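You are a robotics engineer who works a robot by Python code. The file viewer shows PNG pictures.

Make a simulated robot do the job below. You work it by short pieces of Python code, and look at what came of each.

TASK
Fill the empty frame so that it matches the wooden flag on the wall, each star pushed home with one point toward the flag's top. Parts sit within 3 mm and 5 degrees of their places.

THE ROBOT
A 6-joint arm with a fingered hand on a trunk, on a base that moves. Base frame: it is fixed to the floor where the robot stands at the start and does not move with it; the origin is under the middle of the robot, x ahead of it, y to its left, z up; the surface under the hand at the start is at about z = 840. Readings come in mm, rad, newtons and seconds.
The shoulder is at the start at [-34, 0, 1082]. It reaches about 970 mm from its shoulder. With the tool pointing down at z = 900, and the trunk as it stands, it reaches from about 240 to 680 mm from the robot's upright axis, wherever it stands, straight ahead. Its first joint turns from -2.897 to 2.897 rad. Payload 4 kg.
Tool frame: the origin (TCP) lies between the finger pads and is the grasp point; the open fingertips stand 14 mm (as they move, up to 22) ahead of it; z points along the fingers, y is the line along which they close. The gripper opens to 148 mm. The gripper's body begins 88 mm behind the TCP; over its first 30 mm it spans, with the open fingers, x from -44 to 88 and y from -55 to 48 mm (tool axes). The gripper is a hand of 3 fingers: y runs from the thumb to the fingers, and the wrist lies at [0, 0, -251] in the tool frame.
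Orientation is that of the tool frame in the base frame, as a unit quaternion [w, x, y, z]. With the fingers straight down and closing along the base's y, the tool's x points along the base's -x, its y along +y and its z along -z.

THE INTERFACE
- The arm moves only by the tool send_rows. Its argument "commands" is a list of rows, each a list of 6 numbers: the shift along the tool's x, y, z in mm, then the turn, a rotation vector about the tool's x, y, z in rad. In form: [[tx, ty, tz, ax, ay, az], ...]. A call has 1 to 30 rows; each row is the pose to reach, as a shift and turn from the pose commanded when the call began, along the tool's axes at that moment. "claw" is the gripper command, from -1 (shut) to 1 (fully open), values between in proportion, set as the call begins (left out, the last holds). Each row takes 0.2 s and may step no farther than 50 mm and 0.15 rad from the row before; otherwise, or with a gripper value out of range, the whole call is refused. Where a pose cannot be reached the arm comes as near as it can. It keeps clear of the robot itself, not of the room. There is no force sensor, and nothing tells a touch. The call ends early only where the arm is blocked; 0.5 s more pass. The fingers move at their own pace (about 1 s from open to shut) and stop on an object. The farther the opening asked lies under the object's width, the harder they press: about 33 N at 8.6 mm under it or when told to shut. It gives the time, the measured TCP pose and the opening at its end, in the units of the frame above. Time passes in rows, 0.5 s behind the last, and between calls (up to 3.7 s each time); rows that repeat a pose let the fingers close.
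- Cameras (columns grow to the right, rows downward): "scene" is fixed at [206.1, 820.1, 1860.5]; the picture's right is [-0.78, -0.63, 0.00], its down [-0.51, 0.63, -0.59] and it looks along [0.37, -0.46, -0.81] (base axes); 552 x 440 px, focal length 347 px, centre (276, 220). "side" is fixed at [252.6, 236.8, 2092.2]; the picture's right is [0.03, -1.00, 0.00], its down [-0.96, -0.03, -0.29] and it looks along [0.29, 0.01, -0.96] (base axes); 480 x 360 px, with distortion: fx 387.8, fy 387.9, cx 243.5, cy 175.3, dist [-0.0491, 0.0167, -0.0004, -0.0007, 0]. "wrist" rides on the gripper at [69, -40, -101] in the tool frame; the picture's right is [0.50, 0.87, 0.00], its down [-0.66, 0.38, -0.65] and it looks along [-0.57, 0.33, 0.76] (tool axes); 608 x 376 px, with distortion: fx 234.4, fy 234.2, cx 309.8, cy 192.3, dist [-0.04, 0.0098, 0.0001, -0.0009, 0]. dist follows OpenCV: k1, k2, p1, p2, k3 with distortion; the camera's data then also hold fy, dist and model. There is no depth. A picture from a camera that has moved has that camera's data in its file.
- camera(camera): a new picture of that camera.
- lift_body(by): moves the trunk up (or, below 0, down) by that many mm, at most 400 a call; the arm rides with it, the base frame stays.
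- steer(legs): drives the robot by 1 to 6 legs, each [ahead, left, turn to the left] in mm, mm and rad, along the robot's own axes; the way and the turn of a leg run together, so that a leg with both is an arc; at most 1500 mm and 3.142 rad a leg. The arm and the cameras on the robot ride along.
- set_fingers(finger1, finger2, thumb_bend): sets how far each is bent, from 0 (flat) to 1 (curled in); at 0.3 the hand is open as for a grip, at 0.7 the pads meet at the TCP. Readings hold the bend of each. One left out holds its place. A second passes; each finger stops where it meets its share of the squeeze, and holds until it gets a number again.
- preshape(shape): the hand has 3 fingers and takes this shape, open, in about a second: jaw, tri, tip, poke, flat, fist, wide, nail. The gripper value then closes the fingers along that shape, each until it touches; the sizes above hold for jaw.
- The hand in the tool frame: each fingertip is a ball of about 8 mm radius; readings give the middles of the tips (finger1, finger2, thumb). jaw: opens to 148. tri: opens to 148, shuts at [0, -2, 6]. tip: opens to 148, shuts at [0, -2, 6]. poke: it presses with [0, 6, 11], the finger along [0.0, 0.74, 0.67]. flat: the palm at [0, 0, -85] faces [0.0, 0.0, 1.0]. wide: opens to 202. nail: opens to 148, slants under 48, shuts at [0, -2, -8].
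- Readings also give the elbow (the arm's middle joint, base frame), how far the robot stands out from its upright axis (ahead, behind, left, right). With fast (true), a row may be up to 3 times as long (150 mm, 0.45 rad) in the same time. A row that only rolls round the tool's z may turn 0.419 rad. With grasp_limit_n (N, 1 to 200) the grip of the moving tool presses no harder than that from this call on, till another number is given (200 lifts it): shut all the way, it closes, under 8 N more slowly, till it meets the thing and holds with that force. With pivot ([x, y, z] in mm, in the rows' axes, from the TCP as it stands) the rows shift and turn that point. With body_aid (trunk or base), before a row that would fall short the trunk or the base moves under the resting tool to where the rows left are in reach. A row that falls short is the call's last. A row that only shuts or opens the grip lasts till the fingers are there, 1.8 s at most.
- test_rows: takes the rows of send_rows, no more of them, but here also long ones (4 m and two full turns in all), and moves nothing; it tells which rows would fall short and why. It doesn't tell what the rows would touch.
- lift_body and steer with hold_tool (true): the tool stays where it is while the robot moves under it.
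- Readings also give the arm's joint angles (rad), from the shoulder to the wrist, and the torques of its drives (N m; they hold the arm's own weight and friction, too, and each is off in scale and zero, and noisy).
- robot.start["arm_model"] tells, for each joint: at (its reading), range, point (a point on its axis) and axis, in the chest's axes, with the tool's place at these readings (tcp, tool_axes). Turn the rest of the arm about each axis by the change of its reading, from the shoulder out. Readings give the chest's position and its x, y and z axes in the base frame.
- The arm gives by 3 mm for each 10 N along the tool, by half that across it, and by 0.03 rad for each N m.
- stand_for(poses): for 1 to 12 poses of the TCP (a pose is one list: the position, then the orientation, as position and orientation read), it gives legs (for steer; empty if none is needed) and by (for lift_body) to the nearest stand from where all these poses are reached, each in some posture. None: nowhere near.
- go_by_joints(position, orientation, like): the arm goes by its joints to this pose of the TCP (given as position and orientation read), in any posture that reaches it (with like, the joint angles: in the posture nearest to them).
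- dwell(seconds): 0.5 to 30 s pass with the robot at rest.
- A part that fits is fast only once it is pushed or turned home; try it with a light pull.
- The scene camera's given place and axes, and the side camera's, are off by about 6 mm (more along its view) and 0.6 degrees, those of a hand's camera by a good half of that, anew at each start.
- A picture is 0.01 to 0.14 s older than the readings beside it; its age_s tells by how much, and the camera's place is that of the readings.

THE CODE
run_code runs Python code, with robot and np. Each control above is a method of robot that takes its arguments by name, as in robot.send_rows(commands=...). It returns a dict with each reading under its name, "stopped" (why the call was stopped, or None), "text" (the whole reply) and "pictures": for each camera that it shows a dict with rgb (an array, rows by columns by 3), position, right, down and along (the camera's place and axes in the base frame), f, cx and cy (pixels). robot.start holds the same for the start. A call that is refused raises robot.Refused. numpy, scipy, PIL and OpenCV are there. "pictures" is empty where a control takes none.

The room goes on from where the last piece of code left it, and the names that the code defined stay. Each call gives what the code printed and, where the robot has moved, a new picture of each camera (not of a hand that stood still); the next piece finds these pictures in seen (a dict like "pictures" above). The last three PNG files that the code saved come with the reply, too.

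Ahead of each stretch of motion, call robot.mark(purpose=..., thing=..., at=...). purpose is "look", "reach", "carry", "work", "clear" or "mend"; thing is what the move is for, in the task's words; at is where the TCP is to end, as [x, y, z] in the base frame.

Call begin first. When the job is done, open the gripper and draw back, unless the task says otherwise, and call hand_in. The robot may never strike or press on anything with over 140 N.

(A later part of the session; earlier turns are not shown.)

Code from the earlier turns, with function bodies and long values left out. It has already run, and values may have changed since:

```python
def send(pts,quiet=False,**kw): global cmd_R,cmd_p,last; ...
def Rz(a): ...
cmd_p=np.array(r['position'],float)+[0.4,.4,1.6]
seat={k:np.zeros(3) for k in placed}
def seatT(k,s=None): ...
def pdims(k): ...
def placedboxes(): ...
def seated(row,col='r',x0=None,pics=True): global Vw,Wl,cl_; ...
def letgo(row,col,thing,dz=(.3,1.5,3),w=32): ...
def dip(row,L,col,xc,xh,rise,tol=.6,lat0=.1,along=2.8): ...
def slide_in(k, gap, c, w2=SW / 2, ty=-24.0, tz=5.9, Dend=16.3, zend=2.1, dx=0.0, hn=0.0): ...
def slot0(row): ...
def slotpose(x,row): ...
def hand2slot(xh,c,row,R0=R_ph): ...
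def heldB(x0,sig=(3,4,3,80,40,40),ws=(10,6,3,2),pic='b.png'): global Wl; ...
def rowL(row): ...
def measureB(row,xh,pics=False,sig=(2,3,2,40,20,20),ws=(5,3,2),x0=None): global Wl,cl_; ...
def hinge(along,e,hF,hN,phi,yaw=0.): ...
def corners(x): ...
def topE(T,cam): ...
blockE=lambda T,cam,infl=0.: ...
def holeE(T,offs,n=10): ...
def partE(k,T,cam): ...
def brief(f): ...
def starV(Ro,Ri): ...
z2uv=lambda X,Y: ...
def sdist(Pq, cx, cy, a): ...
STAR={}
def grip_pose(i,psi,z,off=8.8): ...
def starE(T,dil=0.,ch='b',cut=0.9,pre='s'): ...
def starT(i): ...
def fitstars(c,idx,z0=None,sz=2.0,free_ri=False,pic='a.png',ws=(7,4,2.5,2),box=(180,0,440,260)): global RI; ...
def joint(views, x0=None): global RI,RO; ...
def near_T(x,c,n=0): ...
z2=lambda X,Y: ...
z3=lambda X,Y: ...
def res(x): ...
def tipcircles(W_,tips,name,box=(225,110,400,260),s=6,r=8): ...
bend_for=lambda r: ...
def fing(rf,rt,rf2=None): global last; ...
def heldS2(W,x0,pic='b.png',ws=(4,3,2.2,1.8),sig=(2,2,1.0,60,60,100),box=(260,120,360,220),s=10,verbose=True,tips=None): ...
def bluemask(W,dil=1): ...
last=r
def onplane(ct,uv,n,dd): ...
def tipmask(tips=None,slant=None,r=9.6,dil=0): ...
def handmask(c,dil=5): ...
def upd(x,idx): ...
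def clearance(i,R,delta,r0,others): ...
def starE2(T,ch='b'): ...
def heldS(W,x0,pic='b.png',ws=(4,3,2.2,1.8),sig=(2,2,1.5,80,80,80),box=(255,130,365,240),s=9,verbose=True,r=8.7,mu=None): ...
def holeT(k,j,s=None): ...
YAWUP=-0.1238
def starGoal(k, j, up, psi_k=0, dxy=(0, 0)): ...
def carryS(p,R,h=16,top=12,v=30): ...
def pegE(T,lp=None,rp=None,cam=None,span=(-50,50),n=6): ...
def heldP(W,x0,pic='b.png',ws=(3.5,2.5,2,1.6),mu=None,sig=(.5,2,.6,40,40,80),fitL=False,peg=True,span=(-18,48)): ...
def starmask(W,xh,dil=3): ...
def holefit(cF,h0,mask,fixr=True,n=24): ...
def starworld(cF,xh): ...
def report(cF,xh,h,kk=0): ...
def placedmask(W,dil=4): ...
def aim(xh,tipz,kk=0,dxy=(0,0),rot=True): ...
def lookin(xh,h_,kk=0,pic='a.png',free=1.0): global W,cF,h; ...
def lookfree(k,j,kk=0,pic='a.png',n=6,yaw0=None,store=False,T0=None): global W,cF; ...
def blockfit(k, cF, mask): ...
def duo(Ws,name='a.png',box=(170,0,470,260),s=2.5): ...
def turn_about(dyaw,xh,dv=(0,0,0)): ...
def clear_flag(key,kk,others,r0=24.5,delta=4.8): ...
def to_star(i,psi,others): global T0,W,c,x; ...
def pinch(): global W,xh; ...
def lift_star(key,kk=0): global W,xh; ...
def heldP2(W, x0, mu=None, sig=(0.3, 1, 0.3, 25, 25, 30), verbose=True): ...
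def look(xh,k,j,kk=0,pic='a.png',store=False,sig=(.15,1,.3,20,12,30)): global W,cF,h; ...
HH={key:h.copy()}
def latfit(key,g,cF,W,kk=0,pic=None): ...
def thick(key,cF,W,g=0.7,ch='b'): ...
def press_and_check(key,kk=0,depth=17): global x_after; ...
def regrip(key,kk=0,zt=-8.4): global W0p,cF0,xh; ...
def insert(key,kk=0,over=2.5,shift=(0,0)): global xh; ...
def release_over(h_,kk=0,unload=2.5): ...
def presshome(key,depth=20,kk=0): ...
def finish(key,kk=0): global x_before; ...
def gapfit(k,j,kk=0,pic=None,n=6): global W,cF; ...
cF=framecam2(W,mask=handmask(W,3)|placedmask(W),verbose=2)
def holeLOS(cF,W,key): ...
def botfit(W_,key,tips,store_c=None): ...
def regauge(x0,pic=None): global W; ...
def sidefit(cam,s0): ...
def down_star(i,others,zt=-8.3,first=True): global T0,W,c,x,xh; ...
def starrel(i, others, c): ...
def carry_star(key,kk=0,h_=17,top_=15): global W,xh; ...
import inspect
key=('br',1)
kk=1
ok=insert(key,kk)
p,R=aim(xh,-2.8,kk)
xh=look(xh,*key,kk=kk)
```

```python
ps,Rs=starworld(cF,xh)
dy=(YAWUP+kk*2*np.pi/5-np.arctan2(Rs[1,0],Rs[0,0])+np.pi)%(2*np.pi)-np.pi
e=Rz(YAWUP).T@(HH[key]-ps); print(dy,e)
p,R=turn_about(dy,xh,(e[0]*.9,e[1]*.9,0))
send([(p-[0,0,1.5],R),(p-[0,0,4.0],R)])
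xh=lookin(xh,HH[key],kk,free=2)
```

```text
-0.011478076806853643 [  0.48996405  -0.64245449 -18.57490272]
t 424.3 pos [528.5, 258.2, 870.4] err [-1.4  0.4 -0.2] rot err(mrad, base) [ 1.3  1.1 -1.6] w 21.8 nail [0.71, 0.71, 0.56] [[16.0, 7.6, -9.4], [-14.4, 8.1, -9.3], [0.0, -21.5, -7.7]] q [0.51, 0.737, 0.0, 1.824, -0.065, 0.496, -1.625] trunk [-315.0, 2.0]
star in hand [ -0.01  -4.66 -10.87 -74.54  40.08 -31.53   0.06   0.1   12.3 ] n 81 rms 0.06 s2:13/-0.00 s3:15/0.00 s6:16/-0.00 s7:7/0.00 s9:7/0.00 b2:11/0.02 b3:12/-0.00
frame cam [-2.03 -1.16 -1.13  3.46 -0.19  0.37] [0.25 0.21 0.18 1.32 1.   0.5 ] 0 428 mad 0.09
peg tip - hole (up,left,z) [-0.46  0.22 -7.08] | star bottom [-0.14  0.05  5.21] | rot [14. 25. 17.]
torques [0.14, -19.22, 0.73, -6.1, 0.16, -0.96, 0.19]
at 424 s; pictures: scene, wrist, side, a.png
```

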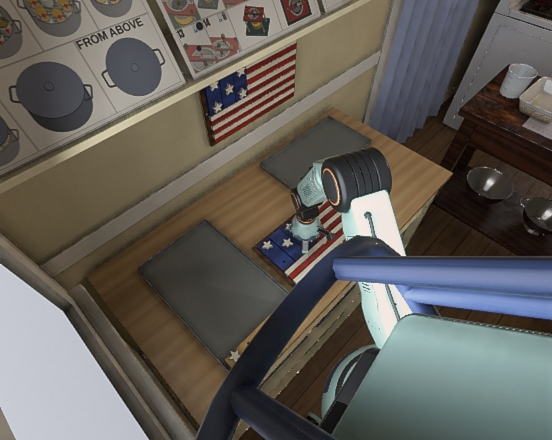

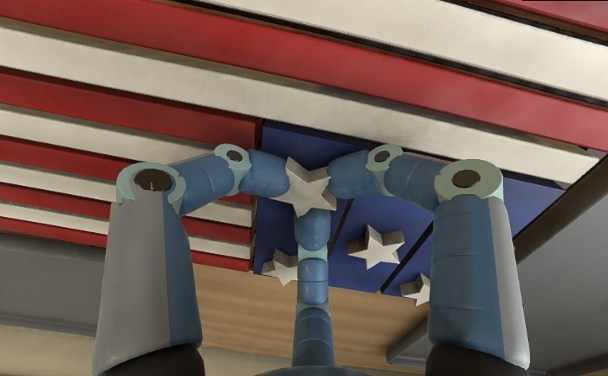

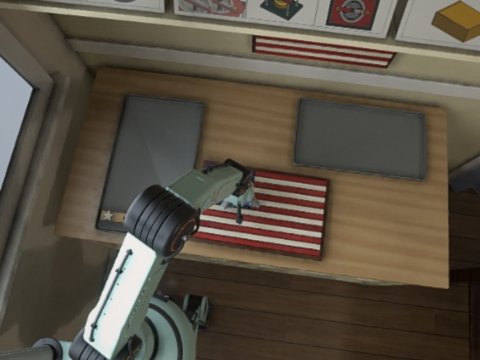

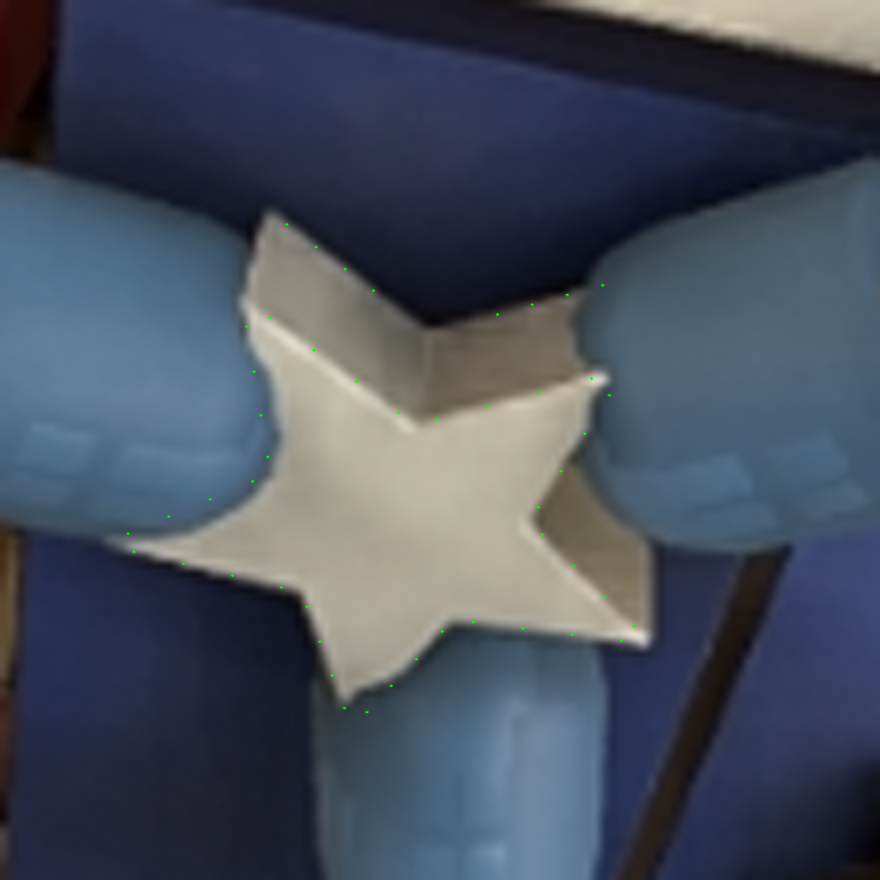

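```python
ps,Rs=starworld(cF,xh)
dy=(YAWUP+kk*2*np.pi/5-np.arctan2(Rs[1,0],Rs[0,0])+np.pi)%(2*np.pi)-np.pi
e=Rz(YAWUP).T@(HH[key]-ps); print(dy,e)
p,R=turn_about(dy,xh,(e[0]*.7,e[1]*.7,0))
send([(p-[0,0,2.5],R),(p-[0,0,5.5],R)])
xh=lookin(xh,HH[key],kk,free=2)
brief(release_over); brief(finish); brief(press_and_check); brief(presshome)
```

```text
-0.01723539476661351 [ -0.08867032   0.07462807 -14.3093164 ]
t 425.1 pos [529.2, 257.0, 867.2] err [-0.7 -0.8  2.1] rot err(mrad, base) [-0.8  1.  -0.8] w 22.3 nail [0.71, 0.72, 0.56] [[16.3, 7.4, -10.3], [-13.8, 7.5, -9.3], [0.0, -21.5, -7.7]] q [0.511, 0.745, 0.0, 1.82, -0.063, 0.49, -1.613] trunk [-315.0, 2.0]
star in hand [  -0.02   -4.76  -11.1  -119.05   32.1   -40.6    -0.02    0.16   12.3 ] n 79 rms 0.06 s2:14/0.00 s3:15/-0.01 s6:15/-0.00 s7:6/0.02 s9:6/-0.01 b2:11/0.00 b3:12/0.01
frame cam [-1.13 -0.79 -0.79  3.79  0.17  0.68] [0.24 0.2  0.17 1.26 0.98 0.49] 0 430 mad 0.10
peg tip - hole (up,left,z) [ 0.23  0.41 -9.68] | star bottom [ 0.25 -0.25  2.6 ] | rot [54.  1. 13.]
torques [1.58, -15.65, 0.69, -4.8, 0.02, -0.82, 0.15]
release_over : cmd_p copy + NULL|self call0 =>p0; cmd_R copy + NULL|self call0 =>R0_, R0_; None None slice2 1 tuple2 binary_subscr =>yv; tool_from_cam + NULL cF call1 1 binary_subscr =>Rt; np arctan2 + NULL|self Rt (1, 1) binary_subscr Rt (0, 1) binary_subscr call2 =>ay; goal + NULL h_ 0 0 ST list3 + Rz + NULL ay call1 tuple2 list0 (0, -1.0, 5.0, 0, 0, 0) list_extend cF R0s call4 unpack_sequence =>p, R; p 0 0 unload list3 + =>p, p0; 0 0 unload list3 + =>p0; Slerp + NULL 0 1 list2 Rot from_matrix + NULL|self R0_, R list2 call1 call2 =>sl; send + NULL p0, R0_ tuple2 p0 list0 (0, 0, 0.8) list_extend + yv 0.3 * - R0_ tuple2 p0 list0 (0, 0, 7) list_extend + yv 1.0 * - sl 0.4 call1 as_matrix + NULL|self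 call0 tuple2 p, R tuple2 list4 claw_for + NULL 32 call1 ('claw',) call2 return_value
finish : starworld + NULL cF xh call2 0 binary_subscr copy + NULL|self call0 =>hn; HH key binary_subscr 2 binary_subscr hn 2 =>store_subscr; release_over + NULL hn, kk call2 =>r; gapfit + NULL key, kk 'b.png' ('kk', 'pic') const_key_map2 call1 =>x_before; abs + NULL x_before 5 binary_subscr call1 50 bool(<) to L1 x_before 2 binary_subscr 2.5 bool(<) to L1 press_and_check + NULL key, kk call2 pop_top None print + NULL 'CHECK' call1 pop_top None
press_and_check : presshome + NULL key, depth kk call3 unpack_sequence =>pp, R; robot mark + NULL|self 'clear' 'star' pp list0 (0, 0, 6) list_extend + get_iter v swap list0 swap get_iter to L2 =>v; float + NULL v call1 list_append to L1 end_for pop_top swap =>v; ('purpose', 'thing', 'at') call3 pop_top send + NULL pp list0 (0, 0, 8) list_extend - R tuple2 pp list0 (0, 0, 1) list_extend + R tuple2 pp list0 (0, 0, 4.5) list_extend + R tuple2 list3 call1 =>r; send + NULL pp list0 (0, 0, 6) list_extend + R tuple2 pp list0 (0, 0, 7) list_extend + R tuple2 list2 claw_for + NULL 33 call1 ('claw',) call2 =>r; gapfit + NULL key, kk 'a.png' ('kk', 'pic') const_key_map2 call1 =>x_after; None swap pop_top swap =>v; reraise
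presshome : tool_from_cam + NULL cF call1 1 binary_subscr =>Rt; np arctan2 + NULL|self Rt (1, 1) binary_subscr Rt (0, 1) binary_subscr call2 =>ay; goal + NULL holeT + NULL key call0 0 0 ST 0.5 + list3 + Rz + NULL ay call1 tuple2 list0 (0, -1.0, 0.0, 0, 0, 0) list_extend cF R0s call4 unpack_sequence =>p, R; robot mark + NULL|self 'work' 'star' p get_iter v swap list0 swap get_iter to L2 =>v; float + NULL v call1 list_append to L1 end_for pop_top swap =>v; ('purpose', 'thing', 'at') call3 pop_top list0 (3.5, 3, -1) list_extend list + NULL np linspace + NULL|self 1 depth int + NULL np ceil + NULL|self depth 1 - 6 / call1 call1 1 + call3 1 None binary_slice unary_negative call1 + depth unary_negative list1 2 * + =>zs; send + NULL zs get_iter z swap list0 swap get_iter to L4 =>z, p; 0 0 z list3 + R tuple2 list_append to L3 end_for pop_top swap =>z; -1 12 ('claw', 'grasp_limit_n') call3 =>r; print + NULL last 'joint torques' binary_subscr call1 pop_top p, R tuple2 return_value swap pop_top swap =>v; reraise swap pop_top swap =>z; reraise
at 425 s; pictures: scene, wrist, side, a.png
```

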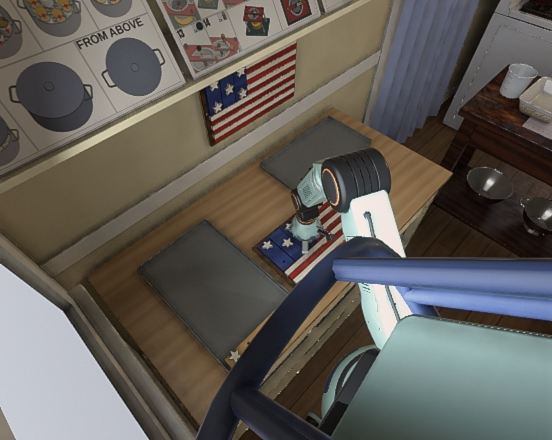

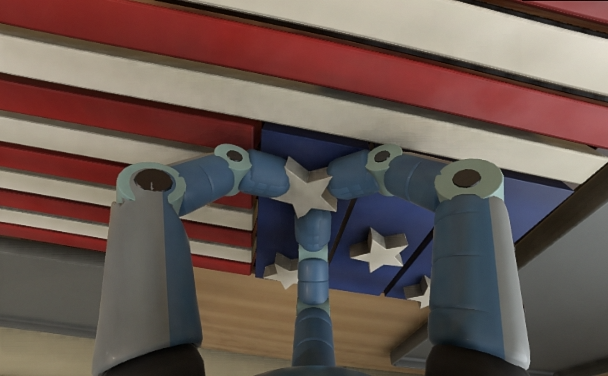

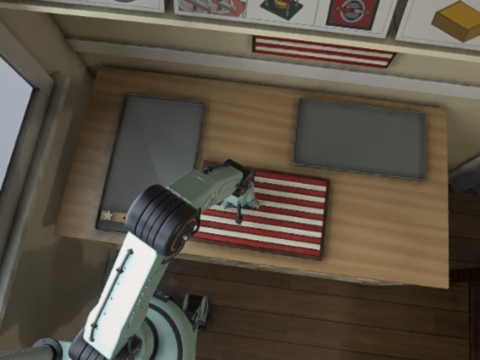

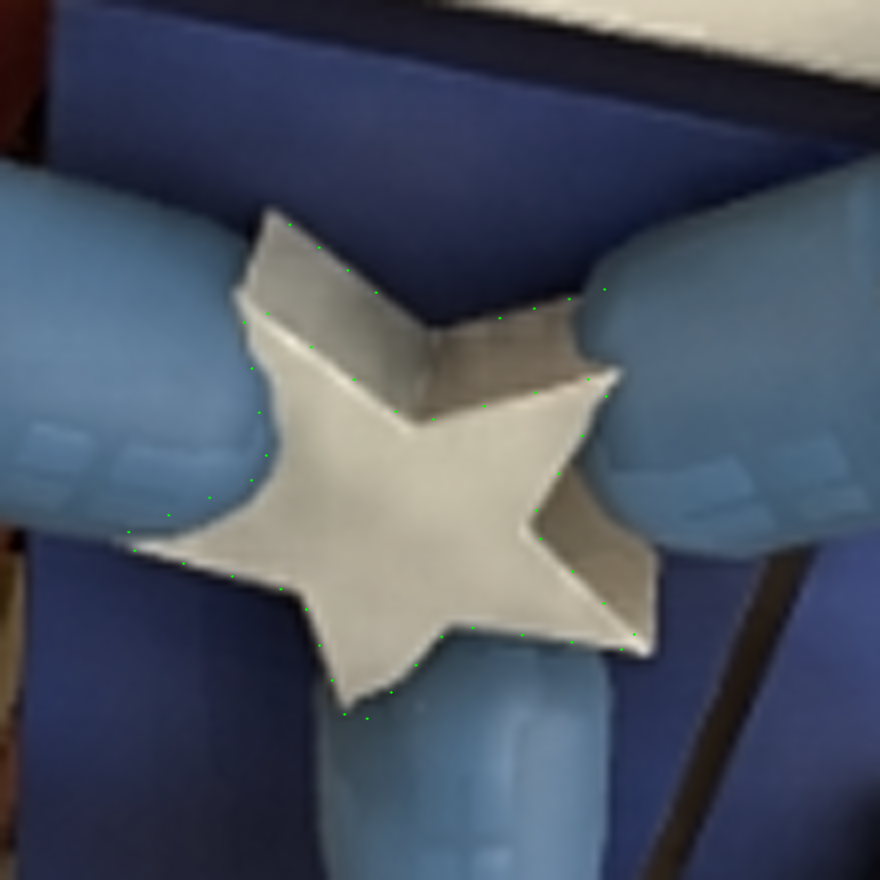

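```python
finish(key,kk)
```

```text
t 426.4 pos [529.1, 253.4, 880.2] err [ 0.7 -1.8 -1.2] rot err(mrad, base) [ 0.5 -2.6 -1.7] w 31.1 nail [0.67, 0.67, 0.55] [[20.0, 11.3, -8.9], [-20.3, 11.9, -8.4], [0.3, -23.7, -8.1]] q [0.55, 0.724, 0.0, 1.801, 0.075, 0.553, -1.768] trunk [-315.0, 2.0]
frame cam [-2.82 -0.41  0.62  1.73  0.89  1.98] [0.26 0.21 0.19 1.25 1.05 0.53] 0 430 mad 0.09
star ('br', 1) block [-0.37  0.41 -1.27] | cross 0.05 gap 0.80 tilt -5 -14 yaw 0.4 deg dil 0.08 n 128 rms 0.17 10
t 428.5 pos [527.5, 253.4, 872.9] err [ 0.4 -1.9 12.5] rot err(mrad, base) [-8.2 -8.2  0.2] w 9.3 nail [0.76, 0.76, 0.9] [[7.7, 4.1, -12.9], [-6.8, 5.4, -11.5], [0.0, -8.1, -12.0]] q [0.55, 0.74, 0.0, 1.801, 0.072, 0.529, -1.765] trunk [-315.0, 2.0]
[-0.65, -2.89, 0.64, 2.42, 0.3, 0.06, 0.17]
t 429.6 pos [527.2, 255.2, 880.6] err [ 0.1 -0.1 -1.3] rot err(mrad, base) [0.4 2.1 0.2] w 0.1 nail [0.74, 0.74, 0.65] [[7.0, 4.4, -7.1], [-5.8, 4.5, -6.5], [0.4, -5.9, -7.0]] q [0.55, 0.719, 0.0, 1.808, 0.07, 0.552, -1.765] trunk [-315.0, 2.0]
t 430.5 pos [525.9, 254.7, 885.1] err [-1.2 -0.6  0.7] rot err(mrad, base) [0.4 2.1 0.2] w 29.5 nail [0.66, 0.66, 0.54] [[22.0, 12.0, -7.5], [-20.8, 12.3, -8.1], [-0.6, -23.9, -8.0]] q [0.552, 0.714, 0.0, 1.808, 0.07, 0.557, -1.765] trunk [-315.0, 2.0]
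frame cam [-1.7   0.08  0.27  1.34 -1.32  1.68] [0.27 0.22 0.2  1.29 1.07 0.53] 0 438 mad 0.09
star ('br', 1) block [-0.37  0.3  -1.13] | cross 0.25 gap 0.62 tilt -7 -9 yaw 0.4 deg dil 0.11 n 127 rms 0.17 10
at 430 s; pictures: scene, wrist, side, b.png, a.png
```

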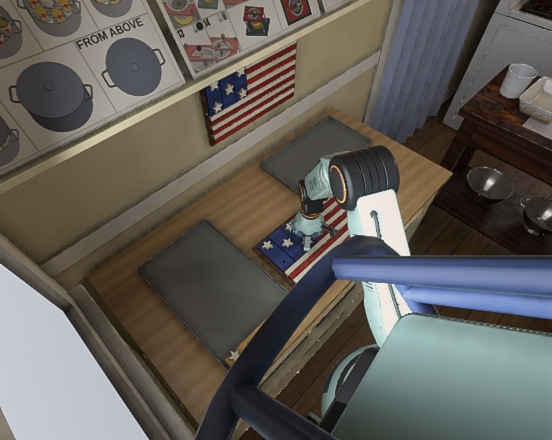

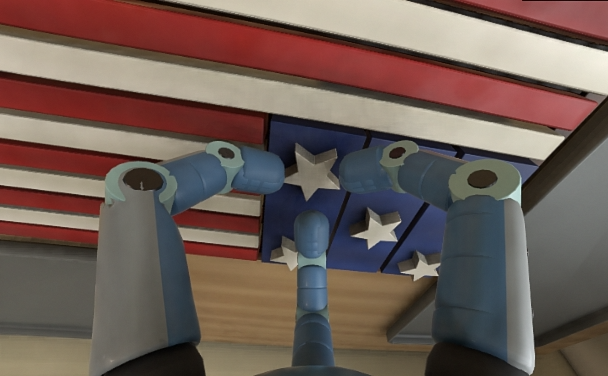

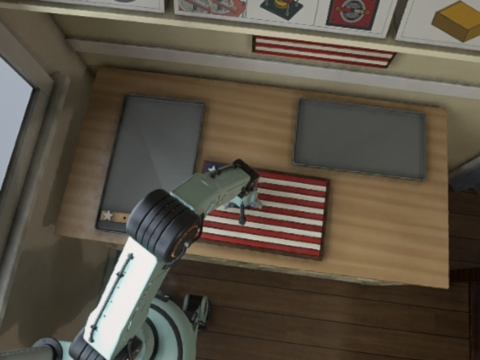

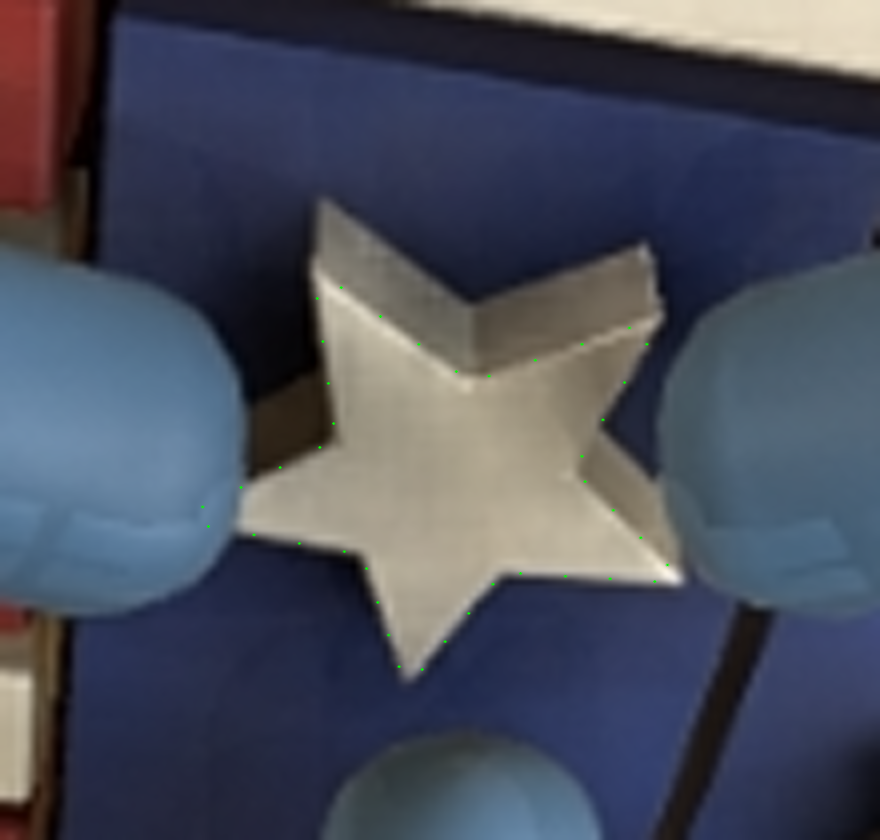

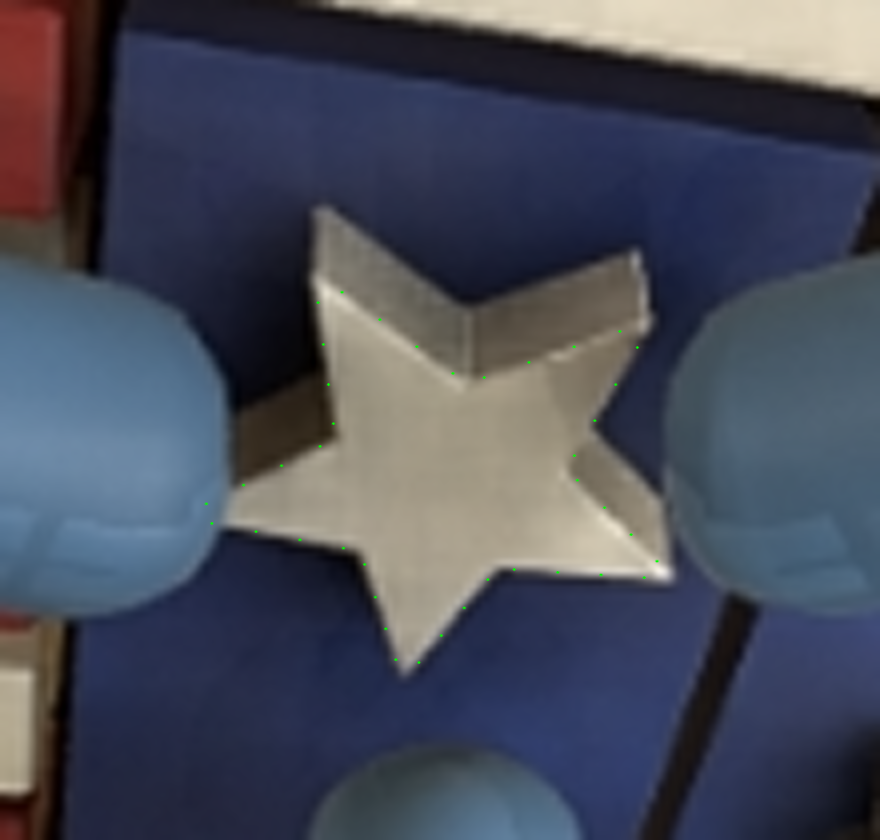

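```python
key=('bl',1);kk=1
print(STAR[4])
to_star(4,STAR[4][2]-90,[])
```

```text
[461.69103307 682.25482059  67.84214205]
t 433.5 pos [465.8, 685.8, 873.7] err [ 1.1 -1.5 -2.4] rot err(mrad, base) [-0.4 -2.   0.2] w 31.9 nail [0.66, 0.66, 0.54] [[22.0, 12.0, -7.5], [-20.8, 12.3, -8.1], [-0.1, -24.5, -8.2]] q [-0.438, 0.567, 0.0, 2.236, -0.122, 0.272, -0.681] trunk [-315.0, 2.0]
z 868.79 dil 0.03 ri 8.28 [462.34 681.77  67.79] sd [1.44 0.1  0.   1.03 0.11 0.12] n 99 rms 0.12 edges 10
[ 3.37211312 -5.43478048  5.65378154  0.5616488   4.97284303 -1.06299819]
at 433 s; pictures: scene, wrist, side, a.png
```

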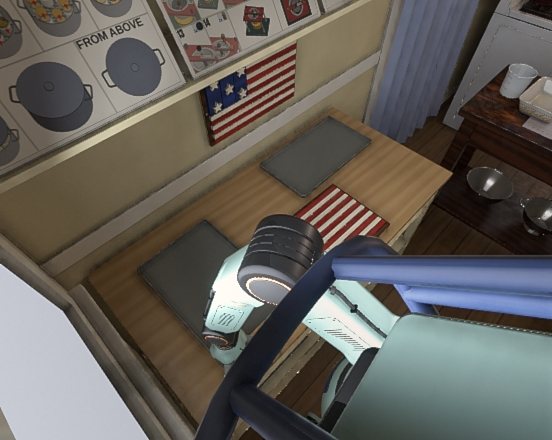

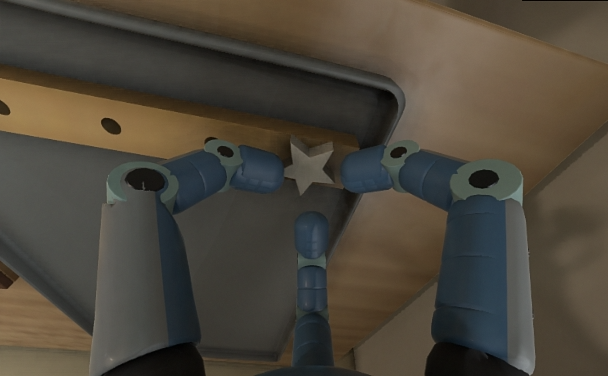

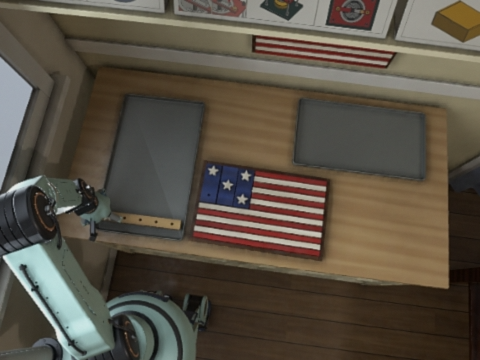

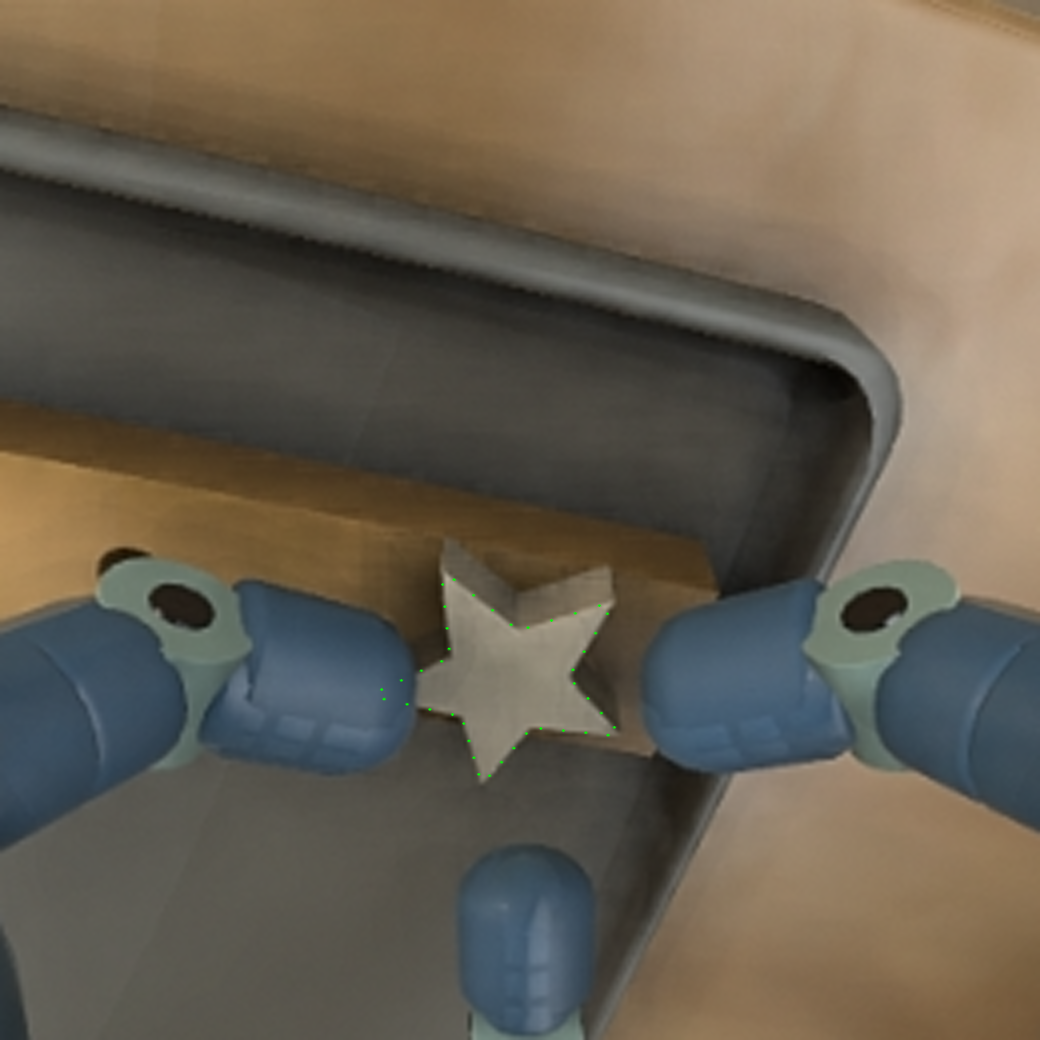

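```python
ok=down_star(4,[],zt=-7.9); print(ok,xh)
```

```text
[ -3.91490397   0.59592047 -13.57354544]
t 434.3 pos [460.9, 686.6, 861.4] err [ 0.1 -1.3 -1.1] rot err(mrad, base) [ 1.7  0.7 -2.9] w 31.9 nail [0.66, 0.66, 0.54] [[22.0, 12.0, -7.5], [-20.8, 12.3, -8.1], [-0.1, -24.5, -8.2]] q [-0.44, 0.602, 0.0, 2.236, -0.115, 0.244, -0.681] trunk [-315.0, 2.0]
z 868.41 dil 0.01 ri 8.28 [462.3  682.49  67.78] sd [0.57 0.05 0.   0.49 0.05 0.11] n 107 rms 0.12 edges 10
[-0.86 -4.89 -8.29 -1.1  -4.85 -2.29]
True [-0.85556798 -4.88760681 -8.29025647 -1.0954385  -4.85309398 -2.28774601]
at 434 s; pictures: scene, wrist, side
```

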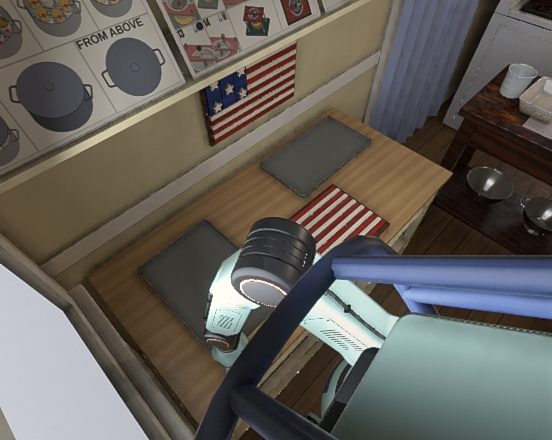

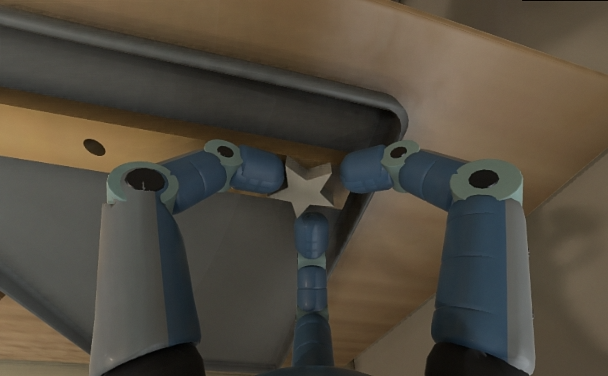

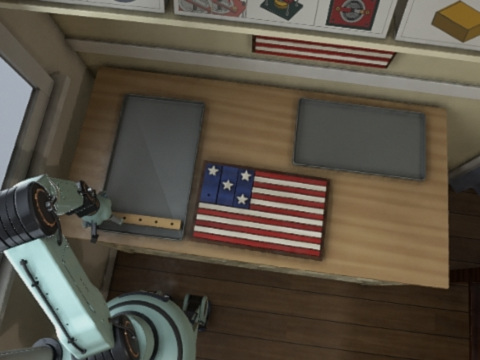

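```python
pinch(); print(xh)
if np.hypot(*xh[3:5])<90:
    lift_star(key,kk); print(xh)
    if np.hypot(*xh[3:5])<100:
        carry_star(key,kk)
```

```text
t 435.6 pos [460.9, 686.6, 861.5] err [ 0.1 -1.3 -1. ] rot err(mrad, base) [ 1.7  0.7 -2.9] w 20.9 nail [0.71, 0.71, 0.57] [[13.4, 8.9, -8.9], [-13.5, 9.0, -9.3], [-0.3, -20.3, -8.1]] q [-0.44, 0.602, 0.0, 2.236, -0.117, 0.244, -0.681] trunk [-315.0, 2.0]
star in hand [ -0.34  -4.04  -9.41 -36.88 -30.76   5.67] n 100 rms 0.11 s0:14/-0.13 s1:3/0.04 s2:14/0.00 s3:17/0.00 s6:11/0.06 s7:10/-0.05 s9:7/-0.02 b2:12/0.04 b3:12/0.08
[ -0.33643632  -4.04028801  -9.40573367 -36.88474051 -30.75609041   5.67115732]
t 436.8 pos [460.0, 685.9, 885.3] err [-0.8 -2.  -0.2] rot err(mrad, base) [-0.6 -0.9 -2.8] w 20.0 nail [0.71, 0.71, 0.56] [[14.3, 7.8, -8.8], [-13.7, 8.2, -8.8], [0.4, -20.6, -7.8]] q [-0.442, 0.534, 0.0, 2.248, -0.096, 0.298, -0.702] trunk [-315.0, 2.0]
star in hand [ -0.03  -4.92  -9.1  -49.92   7.07 -15.22] n 98 rms 0.13 s0:14/-0.15 s1:4/0.03 s2:14/-0.02 s3:16/0.04 s6:10/0.05 s7:9/-0.09 s9:7/-0.04 b2:12/0.07 b3:12/0.07
[ -0.02629889  -4.92051245  -9.10363647 -49.92459756   7.06981021 -15.21574586]
t 440.0 pos [544.4, 365.0, 882.8] err [-0.3 -0.7 -1.9] rot err(mrad, base) [-1.7  0.4 -0.9] w 20.0 nail [0.71, 0.71, 0.56] [[14.3, 7.8, -8.8], [-13.7, 8.2, -8.8], [0.4, -20.6, -7.8]] q [0.305, 0.649, 0.0, 1.946, -0.068, 0.475, -1.414] trunk [-315.0, 2.0]
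star in hand [ -0.    -4.83  -9.11 -42.82  -6.4   -7.73] n 96 rms 0.12 s0:14/-0.16 s1:4/0.02 s2:13/-0.04 s3:16/0.04 s6:9/0.05 s7:9/-0.09 s9:7/-0.03 b2:12/0.07 b3:12/0.02
star in hand [  0.11  -4.84  -9.27 -43.04 -25.34  -5.46  -0.12   0.04  12.3 ] n 77 rms 0.09 s2:13/-0.00 s3:16/0.00 s6:9/-0.02 s7:8/0.01 s9:7/0.01 b2:12/-0.00 b3:12/0.00
star in hand [  0.1   -4.83  -9.25 -43.13 -26.38  -5.2   -0.12   0.04  12.3 ] n 77 rms 0.09 s2:13/-0.01 s3:16/0.00 s6:9/-0.02 s7:8/0.01 s9:7/0.01 b2:12/-0.00 b3:12/0.00
frame cam [-1.4  -0.49 -0.77  1.74 -0.34 -0.09] [0.21 0.19 0.18 1.1  1.17 0.68] 32 348 mad 0.10
hole [-0.08  0.06] r 4.10 n 19 rms 0.29
peg tip - hole (up,left,z) [ 3.72 -1.23  5.83] | star bottom [ 3.38 -0.99 18.13] | rot [-19. -28. -10.]
at 440 s; pictures: scene, wrist, side, b.png, a.png
```

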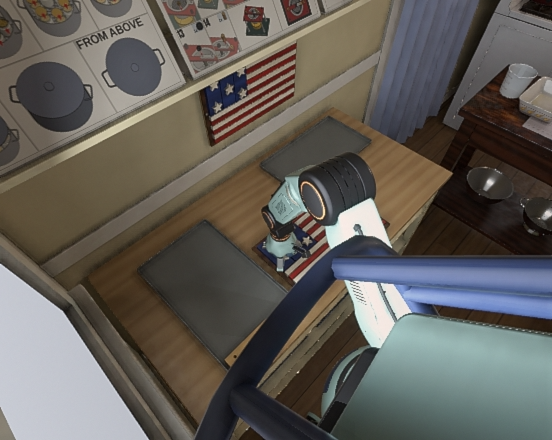

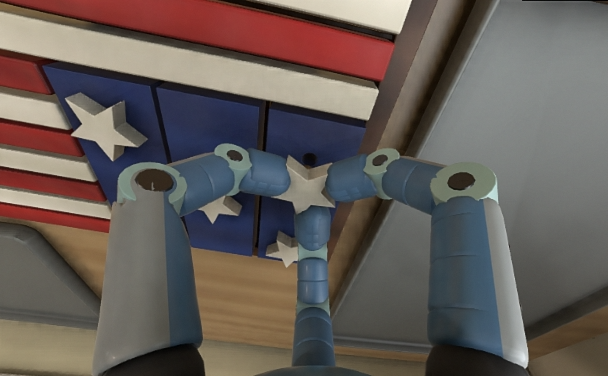

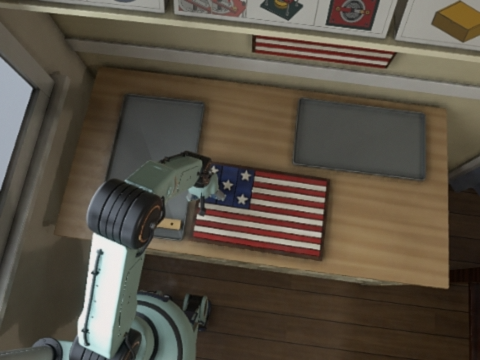

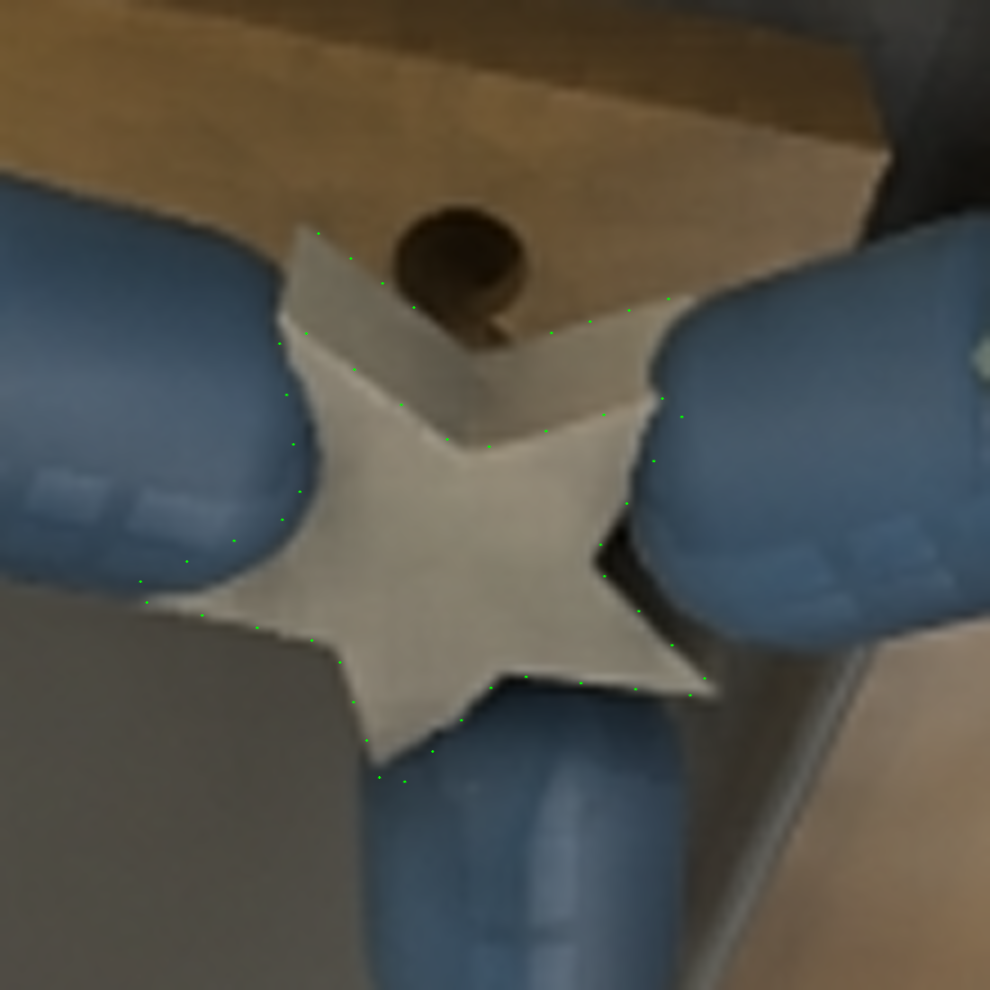

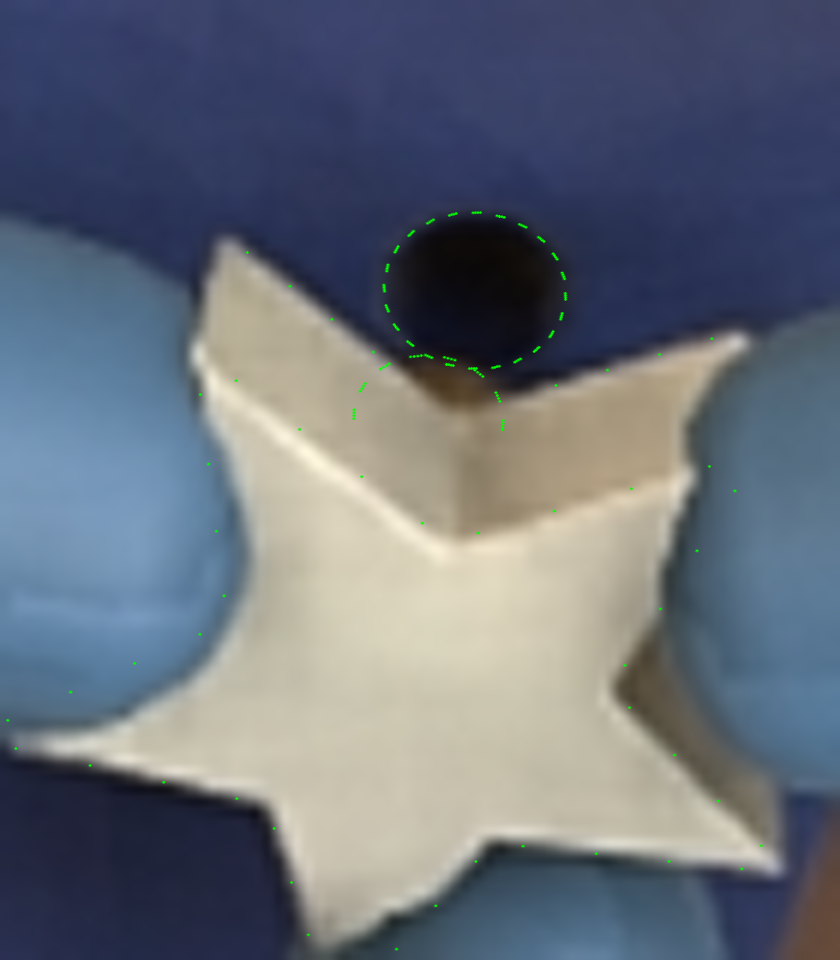

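```python
p,R=aim(xh,1.8,kk); send([(p,R)]); xh=look(xh,*key,kk=kk); print(seat['bl'])
```

```text
t 440.5 pos [541.8, 365.3, 879.5] err [ 0.4 -1.8 -1.3] rot err(mrad, base) [-3.7 -6.5 -1.4] w 20.0 nail [0.71, 0.71, 0.56] [[14.3, 7.8, -8.8], [-13.7, 8.2, -8.8], [0.4, -20.6, -7.8]] q [0.314, 0.663, 0.0, 1.936, -0.035, 0.496, -1.461] trunk [-315.0, 2.0]
star in hand [  0.07  -4.84  -9.25 -42.84 -31.53  -3.74  -0.16   0.07  12.3 ] n 77 rms 0.08 s2:13/0.01 s3:16/0.00 s6:9/-0.01 s7:8/0.01 s9:7/-0.00 b2:12/-0.00 b3:12/0.01
frame cam [-0.88 -0.24  0.02  1.88 -1.07 -0.38] [0.21 0.18 0.18 1.1  1.14 0.68] 31 333 mad 0.09
peg tip - hole (up,left,z) [ 0.31 -0.8   1.35] | star bottom [ 0.16 -0.78 13.65] | rot [ -1. -12.  -2.]
[-0.24083429 -0.88995426 -2.2063603 ]
at 441 s; pictures: scene, wrist, side, a.png
```

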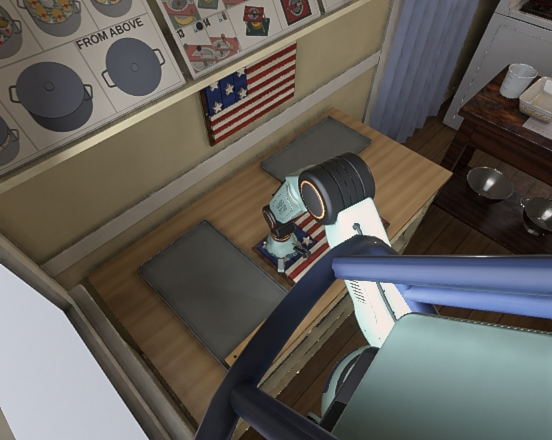

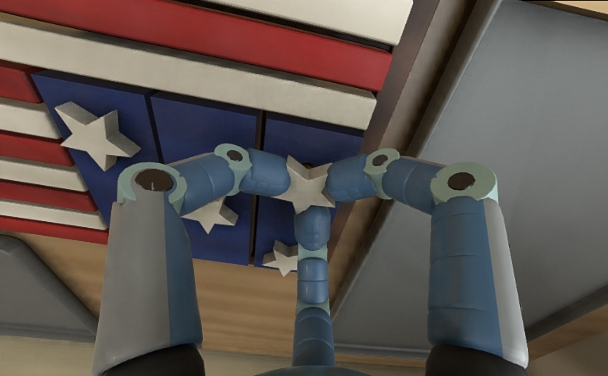

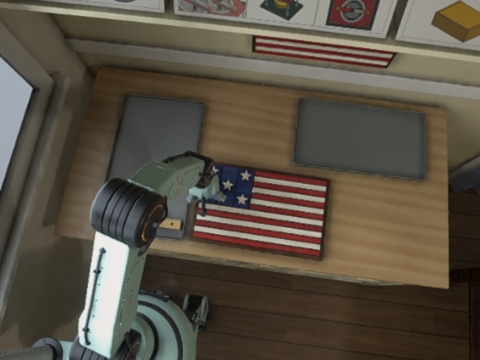

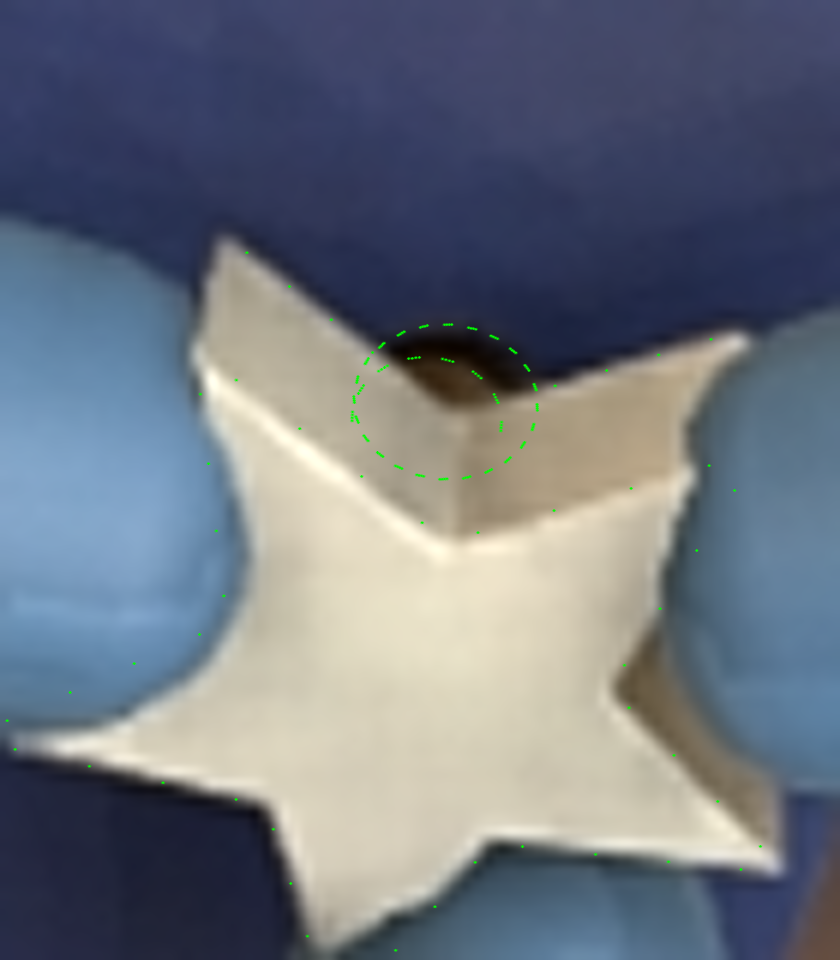

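```python
ok=insert(key,kk); print(ok)
```

```text
t 441.4 pos [541.4, 366.6, 874.3] err [ 0.2 -1.3 -0.6] rot err(mrad, base) [-3.7 -6.5 -1.4] w 20.0 nail [0.71, 0.71, 0.56] [[14.3, 7.8, -8.8], [-13.7, 8.2, -8.8], [0.4, -20.6, -7.8]] q [0.312, 0.674, 0.0, 1.937, -0.035, 0.483, -1.457] trunk [-315.0, 2.0]
star in hand [  0.05  -4.83  -9.24 -41.2  -31.68  -2.82  -0.17   0.06  12.3 ] n 77 rms 0.07 s2:13/-0.00 s3:16/0.00 s6:9/-0.01 s7:8/0.01 s9:7/0.01 b2:12/-0.00 b3:12/0.00
frame cam [-1.35 -0.51 -0.35  0.55 -2.28  0.32] [0.2  0.17 0.19 1.02 1.13 0.67] 32 331 mad 0.08
peg tip - hole (up,left,z) [-0.7   0.26 -4.18] | star bottom [-0.84  0.3   8.12] | rot [ -3. -11.  -3.]
torques [0.85, -17.99, 0.59, -4.26, 0.0, -0.16, 0.19]
t 442.4 pos [541.8, 365.8, 867.4] err [ 0.  -1.8  2.5] rot err(mrad, base) [ -4.5 -10.4  -4.2] w 21.4 nail [0.71, 0.72, 0.56] [[14.3, 7.8, -8.8], [-13.0, 8.1, -8.5], [0.4, -20.6, -7.8]] q [0.311, 0.693, 0.0, 1.932, -0.038, 0.469, -1.454] trunk [-315.0, 2.0]
star in hand [  0.04  -4.98  -9.91 -41.83 -34.14  -9.28  -0.01   0.08  12.3 ] n 77 rms 0.06 s2:13/-0.01 s3:15/0.00 s6:12/-0.01 s7:9/0.01 s9:4/0.01 b2:12/-0.00 b3:12/0.00
frame cam [-2.21 -0.55 -0.38  0.88 -1.75  0.78] [0.19 0.17 0.18 1.   1.04 0.66] 34 329 mad 0.09
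peg tip - hole (up,left,z) [  0.24  -0.43 -10.77] | star bottom [ 0.04 -0.36  1.53] | rot [ -5. -16.   3.]
torques [0.47, -14.05, 0.59, -3.16, 0.03, -0.49, 0.22]
True
at 442 s; pictures: scene, wrist, side, a.png
```

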